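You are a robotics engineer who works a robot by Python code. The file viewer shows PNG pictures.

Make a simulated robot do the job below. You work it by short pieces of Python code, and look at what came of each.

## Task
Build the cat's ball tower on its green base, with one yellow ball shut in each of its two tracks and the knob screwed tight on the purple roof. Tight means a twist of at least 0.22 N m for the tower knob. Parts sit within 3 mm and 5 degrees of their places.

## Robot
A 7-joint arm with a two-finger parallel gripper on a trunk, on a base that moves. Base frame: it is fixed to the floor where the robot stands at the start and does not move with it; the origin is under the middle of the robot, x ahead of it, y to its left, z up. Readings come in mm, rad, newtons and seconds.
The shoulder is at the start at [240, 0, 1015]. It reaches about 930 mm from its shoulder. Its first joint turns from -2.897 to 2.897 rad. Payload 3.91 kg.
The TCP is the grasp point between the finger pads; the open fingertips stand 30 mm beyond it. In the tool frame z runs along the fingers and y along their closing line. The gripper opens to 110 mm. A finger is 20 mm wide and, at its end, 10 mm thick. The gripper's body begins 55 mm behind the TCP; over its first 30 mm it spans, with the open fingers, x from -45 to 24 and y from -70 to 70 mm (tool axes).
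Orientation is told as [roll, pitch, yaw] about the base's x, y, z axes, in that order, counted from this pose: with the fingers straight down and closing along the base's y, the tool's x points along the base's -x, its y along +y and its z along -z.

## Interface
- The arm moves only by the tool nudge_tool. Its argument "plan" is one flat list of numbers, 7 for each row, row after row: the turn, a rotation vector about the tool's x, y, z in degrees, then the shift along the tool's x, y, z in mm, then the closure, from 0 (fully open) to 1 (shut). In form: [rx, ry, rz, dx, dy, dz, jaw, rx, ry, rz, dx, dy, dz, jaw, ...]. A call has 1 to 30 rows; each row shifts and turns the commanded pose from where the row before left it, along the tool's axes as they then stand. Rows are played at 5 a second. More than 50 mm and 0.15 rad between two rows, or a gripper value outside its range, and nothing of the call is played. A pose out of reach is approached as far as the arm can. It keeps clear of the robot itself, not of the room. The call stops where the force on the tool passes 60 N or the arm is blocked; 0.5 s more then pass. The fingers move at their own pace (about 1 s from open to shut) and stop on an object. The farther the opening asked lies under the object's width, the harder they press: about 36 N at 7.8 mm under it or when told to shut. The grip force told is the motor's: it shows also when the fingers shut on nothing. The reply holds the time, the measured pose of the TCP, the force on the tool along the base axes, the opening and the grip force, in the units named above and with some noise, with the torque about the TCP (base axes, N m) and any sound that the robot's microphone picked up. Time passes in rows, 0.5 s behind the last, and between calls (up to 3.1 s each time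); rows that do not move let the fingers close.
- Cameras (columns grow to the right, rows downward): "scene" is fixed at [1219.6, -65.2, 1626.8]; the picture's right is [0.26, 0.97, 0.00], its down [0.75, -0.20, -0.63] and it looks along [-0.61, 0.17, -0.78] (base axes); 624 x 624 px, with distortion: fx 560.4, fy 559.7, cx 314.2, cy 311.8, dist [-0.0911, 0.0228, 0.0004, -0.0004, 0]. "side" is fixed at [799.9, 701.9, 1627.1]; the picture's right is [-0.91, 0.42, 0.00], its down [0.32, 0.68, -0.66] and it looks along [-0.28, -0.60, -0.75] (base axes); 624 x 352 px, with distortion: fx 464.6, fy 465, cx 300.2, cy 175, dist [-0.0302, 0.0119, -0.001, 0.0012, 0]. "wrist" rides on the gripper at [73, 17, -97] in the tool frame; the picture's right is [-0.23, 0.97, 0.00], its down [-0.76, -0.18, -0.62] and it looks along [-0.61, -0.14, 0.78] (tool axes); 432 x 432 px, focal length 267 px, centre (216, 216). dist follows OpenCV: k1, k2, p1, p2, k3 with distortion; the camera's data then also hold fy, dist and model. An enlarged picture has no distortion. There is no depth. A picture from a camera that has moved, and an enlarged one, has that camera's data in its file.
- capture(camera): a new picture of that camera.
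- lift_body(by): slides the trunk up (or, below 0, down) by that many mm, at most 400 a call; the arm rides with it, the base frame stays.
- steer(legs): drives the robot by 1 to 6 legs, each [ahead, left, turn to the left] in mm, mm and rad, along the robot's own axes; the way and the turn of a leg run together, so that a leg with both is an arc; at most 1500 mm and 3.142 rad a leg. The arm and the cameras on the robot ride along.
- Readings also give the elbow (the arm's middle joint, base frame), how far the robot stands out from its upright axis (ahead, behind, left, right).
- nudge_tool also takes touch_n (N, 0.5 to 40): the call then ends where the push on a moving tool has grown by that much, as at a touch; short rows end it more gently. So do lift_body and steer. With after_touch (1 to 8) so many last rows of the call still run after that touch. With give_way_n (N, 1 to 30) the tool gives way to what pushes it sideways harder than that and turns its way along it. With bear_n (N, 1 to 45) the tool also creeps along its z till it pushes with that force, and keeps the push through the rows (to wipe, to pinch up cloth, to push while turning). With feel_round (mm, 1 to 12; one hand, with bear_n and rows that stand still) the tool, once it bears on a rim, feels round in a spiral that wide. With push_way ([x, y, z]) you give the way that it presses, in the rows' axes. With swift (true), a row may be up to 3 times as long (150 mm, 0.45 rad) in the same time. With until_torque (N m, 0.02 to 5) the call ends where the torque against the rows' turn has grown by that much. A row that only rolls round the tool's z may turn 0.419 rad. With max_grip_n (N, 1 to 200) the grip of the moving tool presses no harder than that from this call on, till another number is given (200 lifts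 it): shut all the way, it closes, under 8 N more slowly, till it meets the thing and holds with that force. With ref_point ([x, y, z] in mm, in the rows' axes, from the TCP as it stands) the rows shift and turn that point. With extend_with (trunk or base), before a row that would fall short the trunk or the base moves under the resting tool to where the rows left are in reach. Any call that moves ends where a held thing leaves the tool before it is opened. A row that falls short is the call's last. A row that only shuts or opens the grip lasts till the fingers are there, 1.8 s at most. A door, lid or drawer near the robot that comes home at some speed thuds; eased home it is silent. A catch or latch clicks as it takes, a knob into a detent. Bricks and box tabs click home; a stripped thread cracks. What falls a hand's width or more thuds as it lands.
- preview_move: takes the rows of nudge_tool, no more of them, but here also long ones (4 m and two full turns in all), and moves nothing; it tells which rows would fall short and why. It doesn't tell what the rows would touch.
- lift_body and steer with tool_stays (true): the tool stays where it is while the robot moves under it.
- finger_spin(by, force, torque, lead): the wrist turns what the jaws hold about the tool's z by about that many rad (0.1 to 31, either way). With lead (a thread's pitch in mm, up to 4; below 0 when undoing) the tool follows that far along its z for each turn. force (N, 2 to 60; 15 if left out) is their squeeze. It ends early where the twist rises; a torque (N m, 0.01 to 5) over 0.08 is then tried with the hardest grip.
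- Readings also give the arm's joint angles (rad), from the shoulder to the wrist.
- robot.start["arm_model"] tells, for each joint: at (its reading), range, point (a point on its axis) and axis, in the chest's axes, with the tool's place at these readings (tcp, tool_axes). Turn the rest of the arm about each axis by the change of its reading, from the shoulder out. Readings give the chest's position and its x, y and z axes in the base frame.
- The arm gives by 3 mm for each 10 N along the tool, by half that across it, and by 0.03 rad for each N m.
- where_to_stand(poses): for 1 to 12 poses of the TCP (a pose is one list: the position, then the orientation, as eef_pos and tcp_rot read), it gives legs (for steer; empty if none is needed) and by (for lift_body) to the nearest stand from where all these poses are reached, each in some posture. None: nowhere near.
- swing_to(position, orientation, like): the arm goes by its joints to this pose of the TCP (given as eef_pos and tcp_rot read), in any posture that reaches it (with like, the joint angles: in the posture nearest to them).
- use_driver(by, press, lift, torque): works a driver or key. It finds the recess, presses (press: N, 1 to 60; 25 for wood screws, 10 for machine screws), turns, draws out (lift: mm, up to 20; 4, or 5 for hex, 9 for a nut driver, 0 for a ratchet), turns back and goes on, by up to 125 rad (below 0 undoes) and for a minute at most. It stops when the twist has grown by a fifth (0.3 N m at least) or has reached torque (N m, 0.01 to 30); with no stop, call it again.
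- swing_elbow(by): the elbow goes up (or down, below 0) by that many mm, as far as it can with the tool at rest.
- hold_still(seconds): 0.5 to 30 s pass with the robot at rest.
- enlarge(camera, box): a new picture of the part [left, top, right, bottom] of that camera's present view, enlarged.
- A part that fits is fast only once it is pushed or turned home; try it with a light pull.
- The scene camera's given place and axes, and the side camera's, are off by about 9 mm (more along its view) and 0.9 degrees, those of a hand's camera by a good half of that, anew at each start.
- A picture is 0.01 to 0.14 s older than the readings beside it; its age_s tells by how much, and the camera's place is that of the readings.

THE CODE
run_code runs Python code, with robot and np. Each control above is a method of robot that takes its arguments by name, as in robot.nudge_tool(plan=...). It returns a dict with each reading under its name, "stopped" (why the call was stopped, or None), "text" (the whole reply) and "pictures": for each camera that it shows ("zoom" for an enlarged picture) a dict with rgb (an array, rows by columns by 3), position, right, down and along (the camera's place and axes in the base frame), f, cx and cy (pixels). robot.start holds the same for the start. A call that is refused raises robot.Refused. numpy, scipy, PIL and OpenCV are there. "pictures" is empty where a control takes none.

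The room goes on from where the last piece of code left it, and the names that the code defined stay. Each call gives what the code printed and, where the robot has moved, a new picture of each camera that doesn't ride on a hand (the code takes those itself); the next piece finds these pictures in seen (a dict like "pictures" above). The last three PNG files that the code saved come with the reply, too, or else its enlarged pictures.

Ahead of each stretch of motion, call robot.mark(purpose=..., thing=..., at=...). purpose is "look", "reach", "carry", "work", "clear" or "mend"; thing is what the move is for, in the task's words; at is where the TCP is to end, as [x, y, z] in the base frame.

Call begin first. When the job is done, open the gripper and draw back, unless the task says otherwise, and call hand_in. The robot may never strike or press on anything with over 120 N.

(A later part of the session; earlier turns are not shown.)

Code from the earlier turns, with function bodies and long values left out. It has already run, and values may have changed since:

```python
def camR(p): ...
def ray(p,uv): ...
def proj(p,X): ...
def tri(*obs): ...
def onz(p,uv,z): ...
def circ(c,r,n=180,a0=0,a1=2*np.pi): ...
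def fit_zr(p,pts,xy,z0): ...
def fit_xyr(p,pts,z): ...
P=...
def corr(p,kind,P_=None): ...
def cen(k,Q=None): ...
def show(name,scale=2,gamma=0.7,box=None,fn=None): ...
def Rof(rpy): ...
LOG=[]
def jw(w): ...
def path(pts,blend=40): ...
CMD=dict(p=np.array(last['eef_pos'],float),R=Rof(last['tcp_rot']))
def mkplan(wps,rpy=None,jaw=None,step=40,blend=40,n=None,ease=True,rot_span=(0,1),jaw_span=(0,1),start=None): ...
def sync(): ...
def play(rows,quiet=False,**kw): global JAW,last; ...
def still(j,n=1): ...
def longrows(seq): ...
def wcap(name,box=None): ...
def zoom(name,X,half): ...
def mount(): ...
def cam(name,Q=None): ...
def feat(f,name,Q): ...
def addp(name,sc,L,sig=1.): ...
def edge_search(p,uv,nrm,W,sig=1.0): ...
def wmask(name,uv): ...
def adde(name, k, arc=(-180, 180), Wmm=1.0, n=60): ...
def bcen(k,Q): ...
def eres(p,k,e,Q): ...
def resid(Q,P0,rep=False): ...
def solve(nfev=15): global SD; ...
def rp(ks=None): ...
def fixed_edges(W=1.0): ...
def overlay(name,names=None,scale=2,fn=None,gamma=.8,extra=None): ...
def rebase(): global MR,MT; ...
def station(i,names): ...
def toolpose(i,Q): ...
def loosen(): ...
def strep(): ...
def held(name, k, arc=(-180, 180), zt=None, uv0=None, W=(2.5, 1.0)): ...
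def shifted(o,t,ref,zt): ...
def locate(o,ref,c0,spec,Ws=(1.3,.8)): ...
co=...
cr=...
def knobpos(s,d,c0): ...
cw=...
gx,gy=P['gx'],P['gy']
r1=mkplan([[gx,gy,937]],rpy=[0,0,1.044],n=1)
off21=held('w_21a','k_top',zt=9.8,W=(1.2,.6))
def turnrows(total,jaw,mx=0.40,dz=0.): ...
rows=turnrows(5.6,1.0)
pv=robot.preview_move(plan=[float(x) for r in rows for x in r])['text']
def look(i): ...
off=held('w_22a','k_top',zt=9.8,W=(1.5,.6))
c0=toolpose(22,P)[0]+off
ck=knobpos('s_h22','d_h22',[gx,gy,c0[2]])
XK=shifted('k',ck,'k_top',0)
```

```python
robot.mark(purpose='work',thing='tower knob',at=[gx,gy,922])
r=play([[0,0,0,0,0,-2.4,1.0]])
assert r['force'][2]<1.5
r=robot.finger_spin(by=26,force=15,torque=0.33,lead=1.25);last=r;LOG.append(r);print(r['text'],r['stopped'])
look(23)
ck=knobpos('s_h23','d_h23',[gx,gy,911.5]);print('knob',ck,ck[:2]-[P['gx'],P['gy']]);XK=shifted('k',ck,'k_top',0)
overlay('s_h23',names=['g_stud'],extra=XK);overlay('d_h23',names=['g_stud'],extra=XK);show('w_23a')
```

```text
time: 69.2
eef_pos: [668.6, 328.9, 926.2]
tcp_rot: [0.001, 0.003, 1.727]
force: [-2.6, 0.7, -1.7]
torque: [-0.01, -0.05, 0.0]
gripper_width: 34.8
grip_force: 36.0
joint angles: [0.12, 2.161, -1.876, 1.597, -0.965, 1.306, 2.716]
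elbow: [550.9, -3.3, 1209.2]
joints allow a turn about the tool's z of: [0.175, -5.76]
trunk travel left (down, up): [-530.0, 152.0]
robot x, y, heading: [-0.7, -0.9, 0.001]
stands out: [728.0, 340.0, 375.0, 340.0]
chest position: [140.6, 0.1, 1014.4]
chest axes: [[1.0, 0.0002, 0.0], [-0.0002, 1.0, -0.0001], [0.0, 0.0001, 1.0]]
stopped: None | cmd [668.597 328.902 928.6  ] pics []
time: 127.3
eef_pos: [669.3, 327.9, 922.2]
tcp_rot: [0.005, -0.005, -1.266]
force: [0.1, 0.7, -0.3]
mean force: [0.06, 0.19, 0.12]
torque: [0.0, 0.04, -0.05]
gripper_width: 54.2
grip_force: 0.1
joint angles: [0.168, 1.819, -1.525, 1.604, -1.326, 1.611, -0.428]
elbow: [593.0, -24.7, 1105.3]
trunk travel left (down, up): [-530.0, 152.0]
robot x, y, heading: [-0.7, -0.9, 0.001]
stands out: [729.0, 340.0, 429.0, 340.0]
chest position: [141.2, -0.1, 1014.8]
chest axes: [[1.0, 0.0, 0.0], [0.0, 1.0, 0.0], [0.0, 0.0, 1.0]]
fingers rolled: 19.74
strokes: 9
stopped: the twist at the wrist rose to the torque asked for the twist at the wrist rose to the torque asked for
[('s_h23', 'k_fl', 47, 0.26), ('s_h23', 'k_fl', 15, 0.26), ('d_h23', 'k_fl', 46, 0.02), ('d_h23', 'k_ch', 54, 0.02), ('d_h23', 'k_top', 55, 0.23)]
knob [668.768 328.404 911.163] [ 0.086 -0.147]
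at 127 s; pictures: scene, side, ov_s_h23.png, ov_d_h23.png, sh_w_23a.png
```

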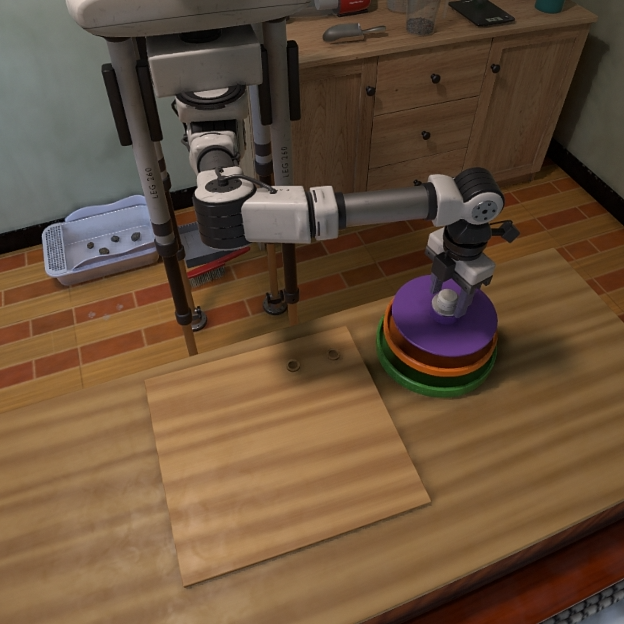

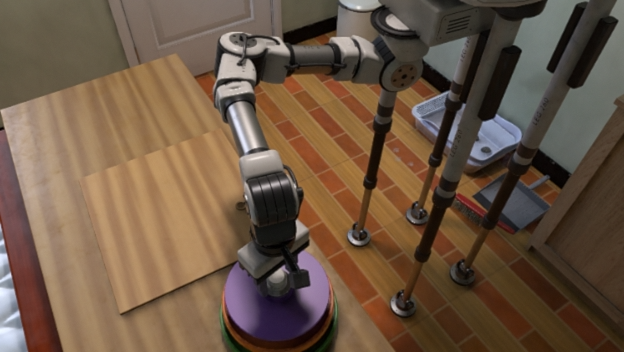

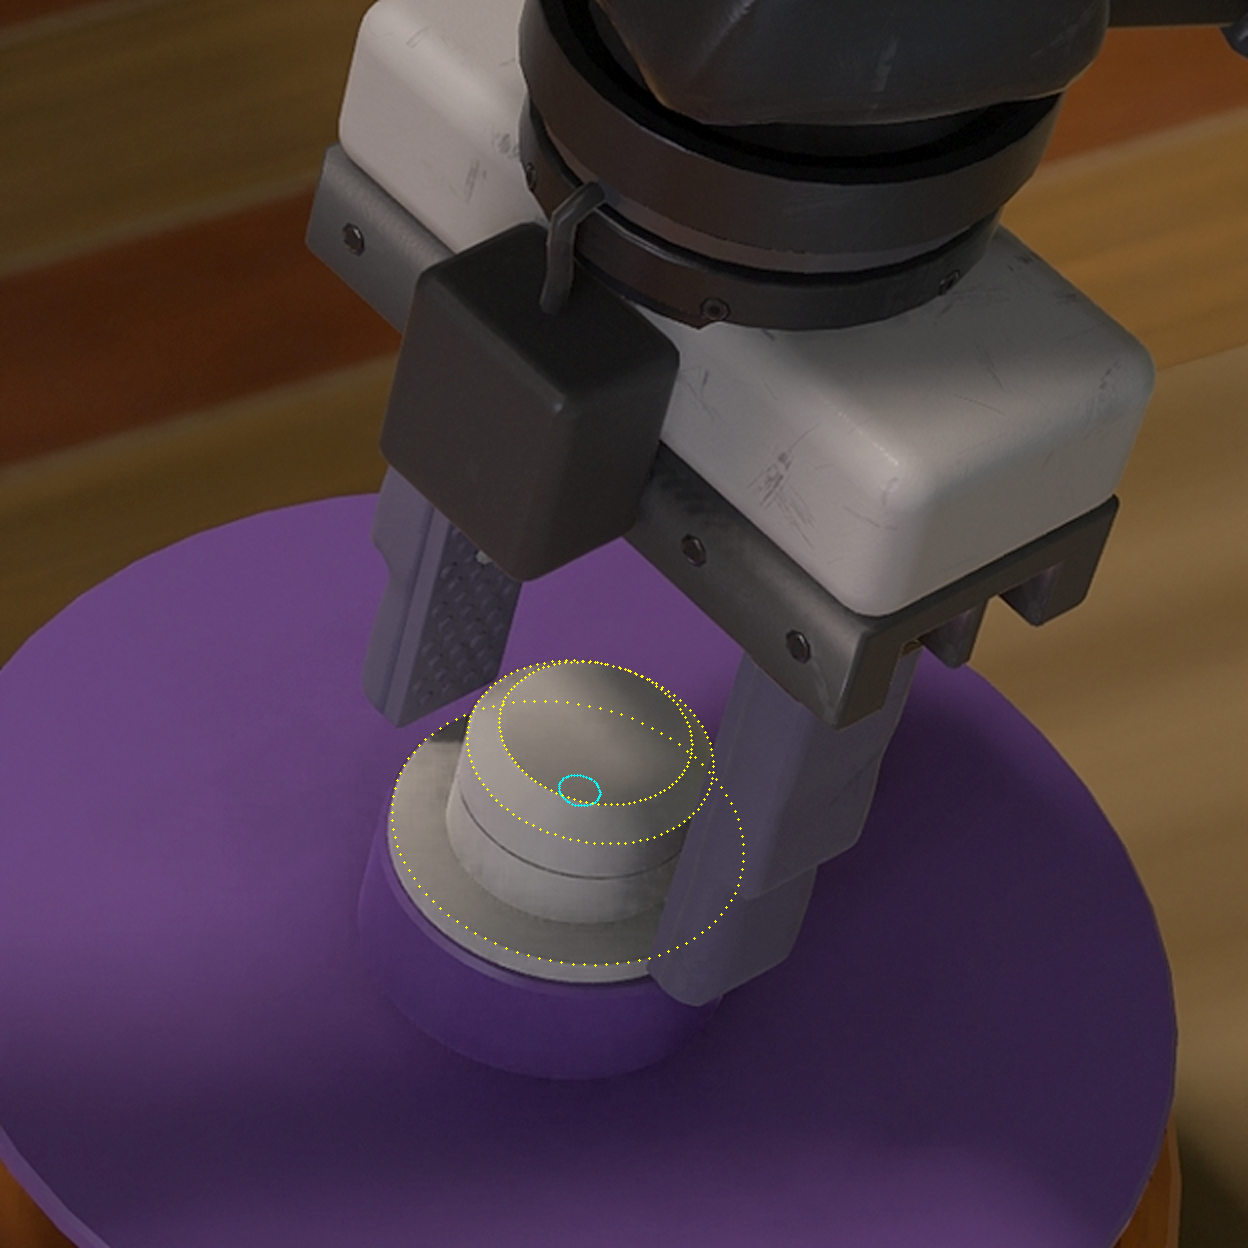

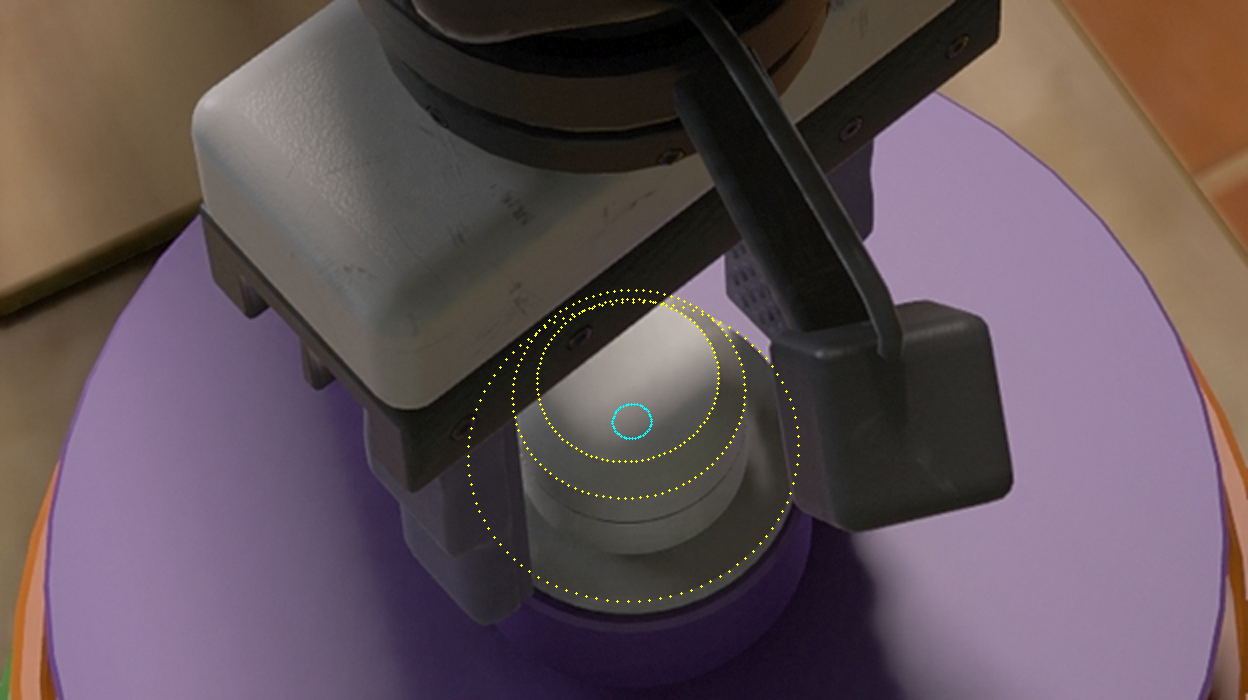

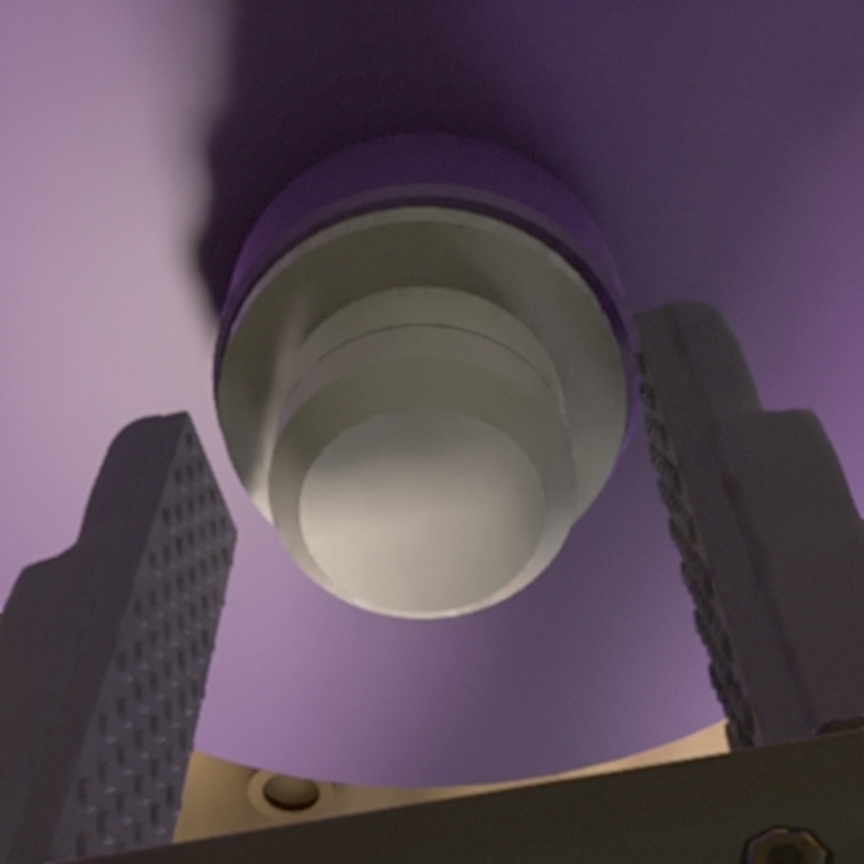

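```python
sync();JAW=jw(last['gripper_width']);p0=CMD['p'].copy()
rows=mkplan([[p0[0],p0[1],1005],[490,370,1015]],jaw=0.0,blend=38,step=38,jaw_span=(.1,.8))
pv=robot.preview_move(plan=[float(x) for r in rows for x in r])['text'];print(pv);assert 'every row' in pv
robot.mark(purpose='clear',thing='tower knob',at=[490,370,1015])
r=play(rows)
wcap('w_24');zoom('s_h24',[668.5,328,840],72);zoom('d_h24',[668.5,328,870],85);station(24,['w_24','s_h24','d_h24'])
ck=knobpos('s_h24','d_h24',ck);print('knob',ck)
cr2=locate('p','p_hole',cr,[('s_h24','p_colch',(-70,70)),('d_h24','p_colch',(-70,70)),('s_h24','p_disc',(80,280)),('d_h24','p_disc',(80,280))]);print('roof',cr2,'post',P['gx'],P['gy'])
show('w_24');overlay('s_h24',names=['g_bot','g_rimin'],extra=circ([co[0],co[1],co[2]+P['o_rimin_z']-P['o_hole_z']],P['o_rimin_r']));show('d_h24')
print([l for r in LOG for l in r['text'].split('\n') if 'sound' in l or 'heard' in l], set(k for r in LOG for k in r))
```

```text
every row is in reach
time: 129.5
eef_pos: [489.1, 371.0, 1013.9]
tcp_rot: [0.005, -0.003, -1.264]
force: [-0.3, -0.5, -0.1]
torque: [-0.01, 0.0, 0.01]
gripper_width: 110.0
grip_force: 0.0
joint angles: [0.028, 1.951, -1.311, 1.843, -1.134, 1.705, 0.017]
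elbow: [570.6, 23.9, 1158.6]
joints allow a turn about the tool's z of: [2.967, -3.142]
trunk travel left (down, up): [-530.0, 152.0]
robot x, y, heading: [-0.7, -0.9, 0.001]
stands out: [644.0, 340.0, 471.0, 340.0]
chest position: [141.1, -0.1, 1015.2]
chest axes: [[1.0, 0.0, 0.0001], [0.0, 1.0, 0.0], [-0.0001, 0.0, 1.0]]
stopped: None | cmd [ 490.  370. 1015.] pics []
[('s_h24', 'k_fl', 51, 0.07), ('s_h24', 'k_fl', 49, 0.05), ('d_h24', 'k_fl', 34, 0.27), ('d_h24', 'k_ch', 55, 0.22), ('d_h24', 'k_top', 60, 0.02)]
knob [668.764 328.434 911.006]
[('s_h24', 'p_colch', 59, 0.17), ('d_h24', 'p_colch', 30, 0.24), ('s_h24', 'p_disc', 56, 0.25), ('d_h24', 'p_disc', 55, 0.42)]
roof [669.243 328.928 884.841] post 668.6814264498937 328.5509793245433
[] {'grip_force', 'gripper_width', 'stopped in row 11', 'robot x, y, heading', 'stopped', 'fingers rolled', 'force', 'tcp_rot', 'strokes', 'stands out', 'time', 'eef_pos', 'chest position', 'pictures', 'text', "joints allow a turn about the tool's z of", 'torque', 'chest axes', 'mean force', 'joint angles', 'elbow', 'trunk travel left (down, up)'}
at 130 s; pictures: scene, side, sh_w_24.png, ov_s_h24.png, sh_d_h24.png
```

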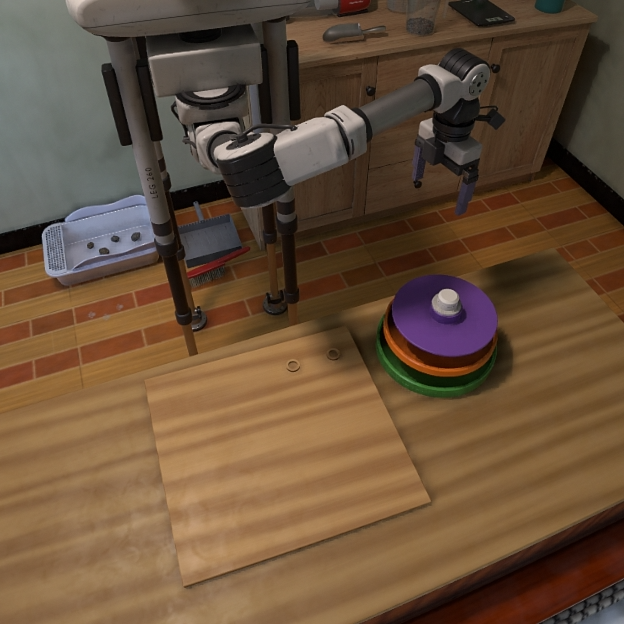

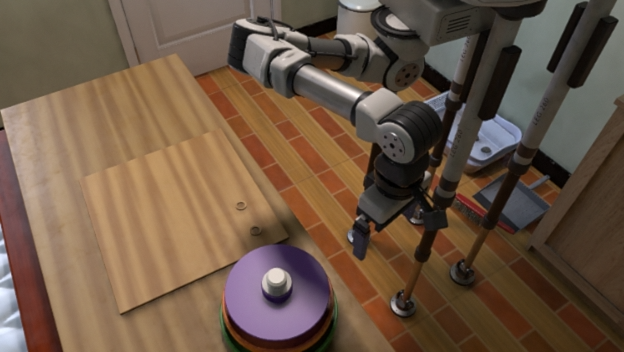

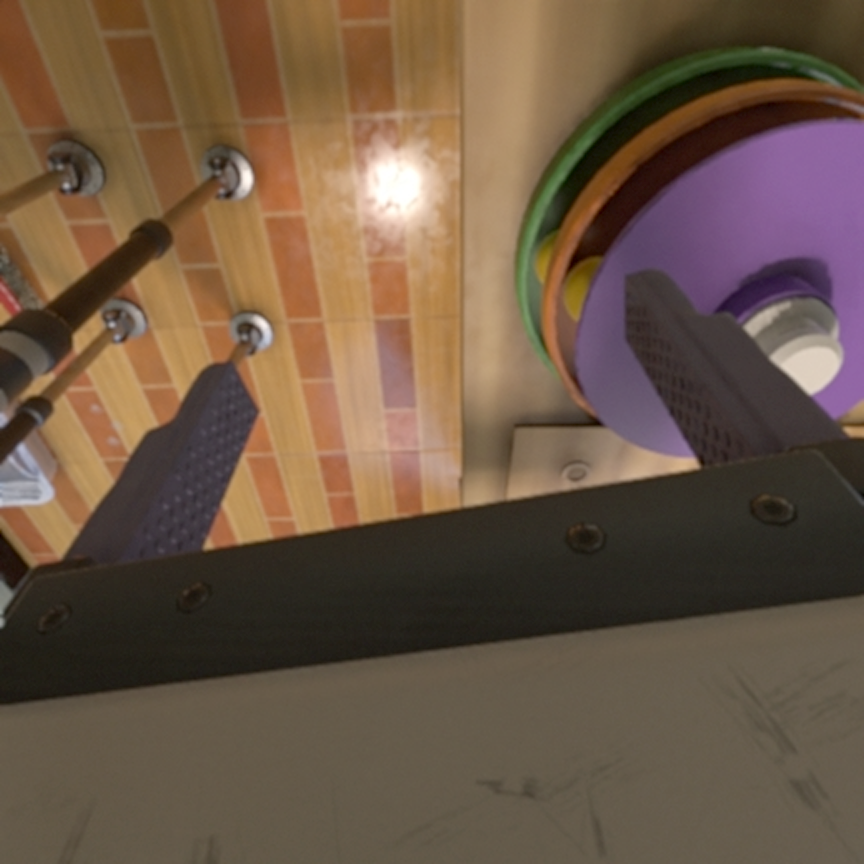

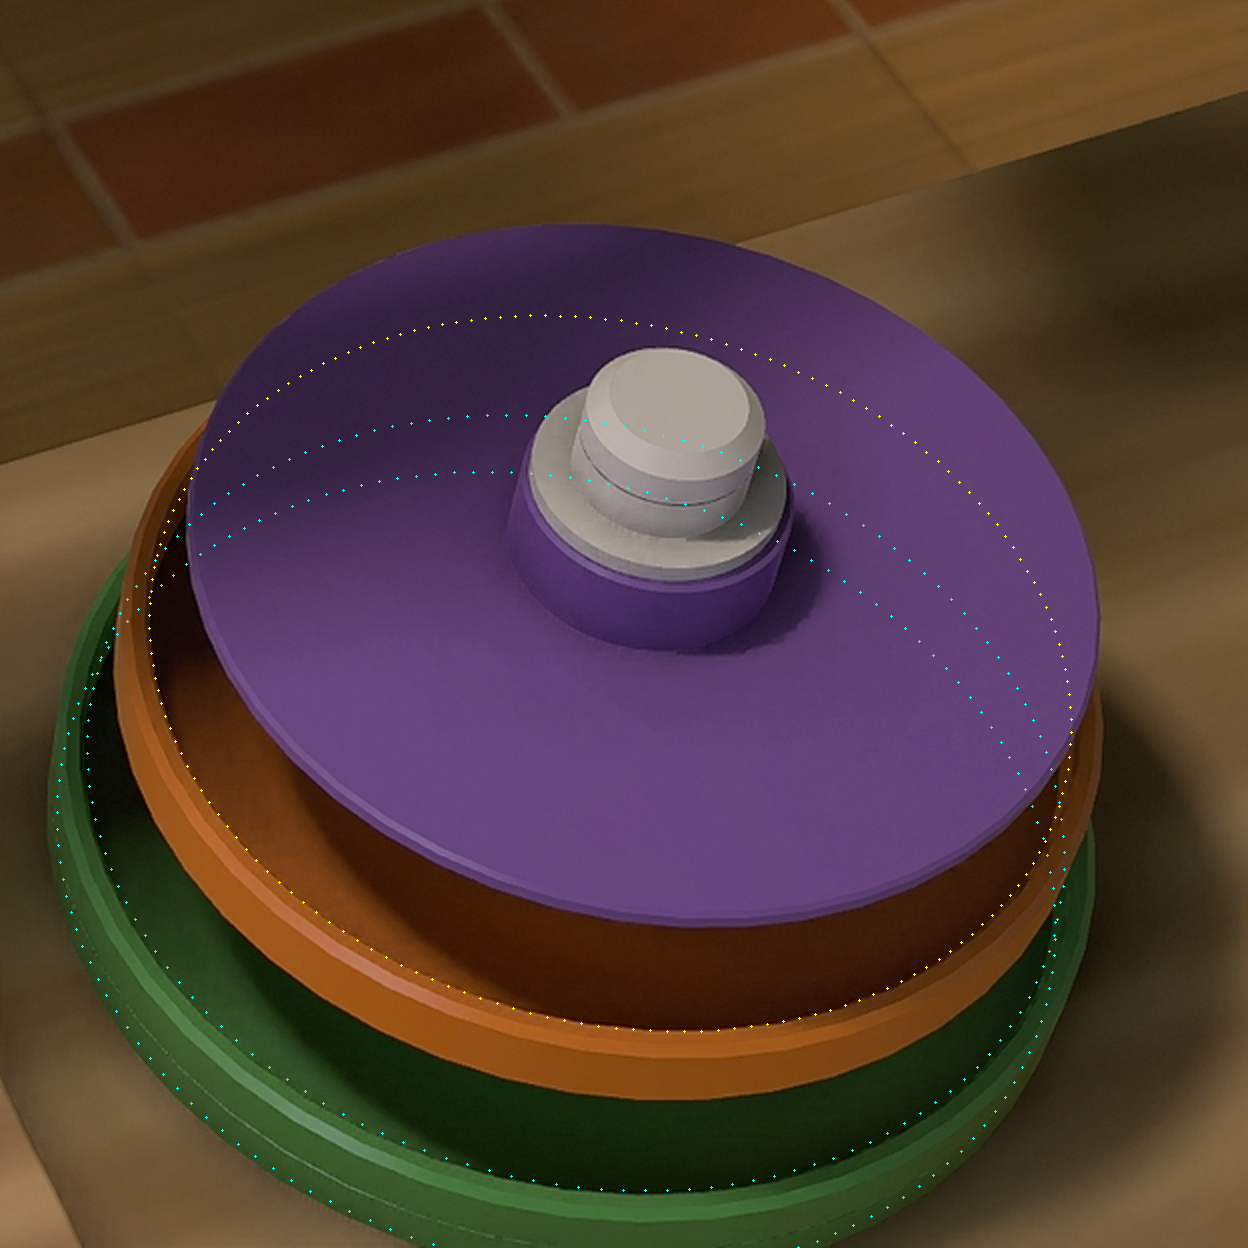

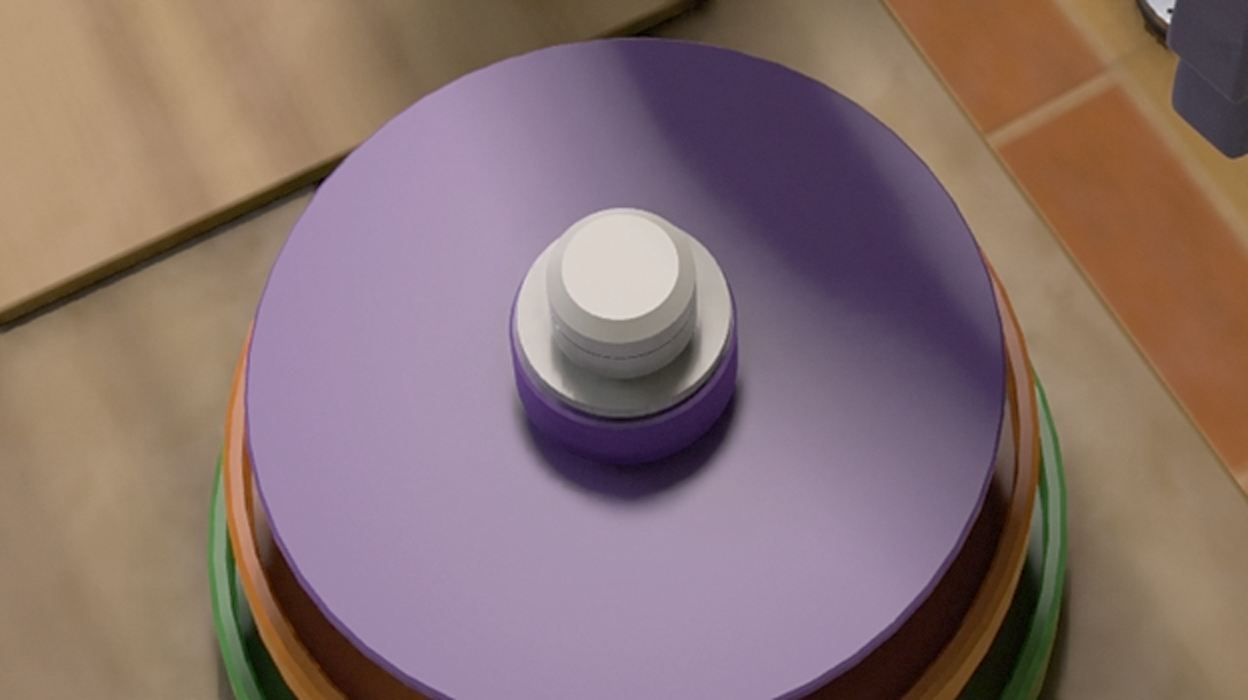

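Request:
hand_in()

```text
Handed in.
```

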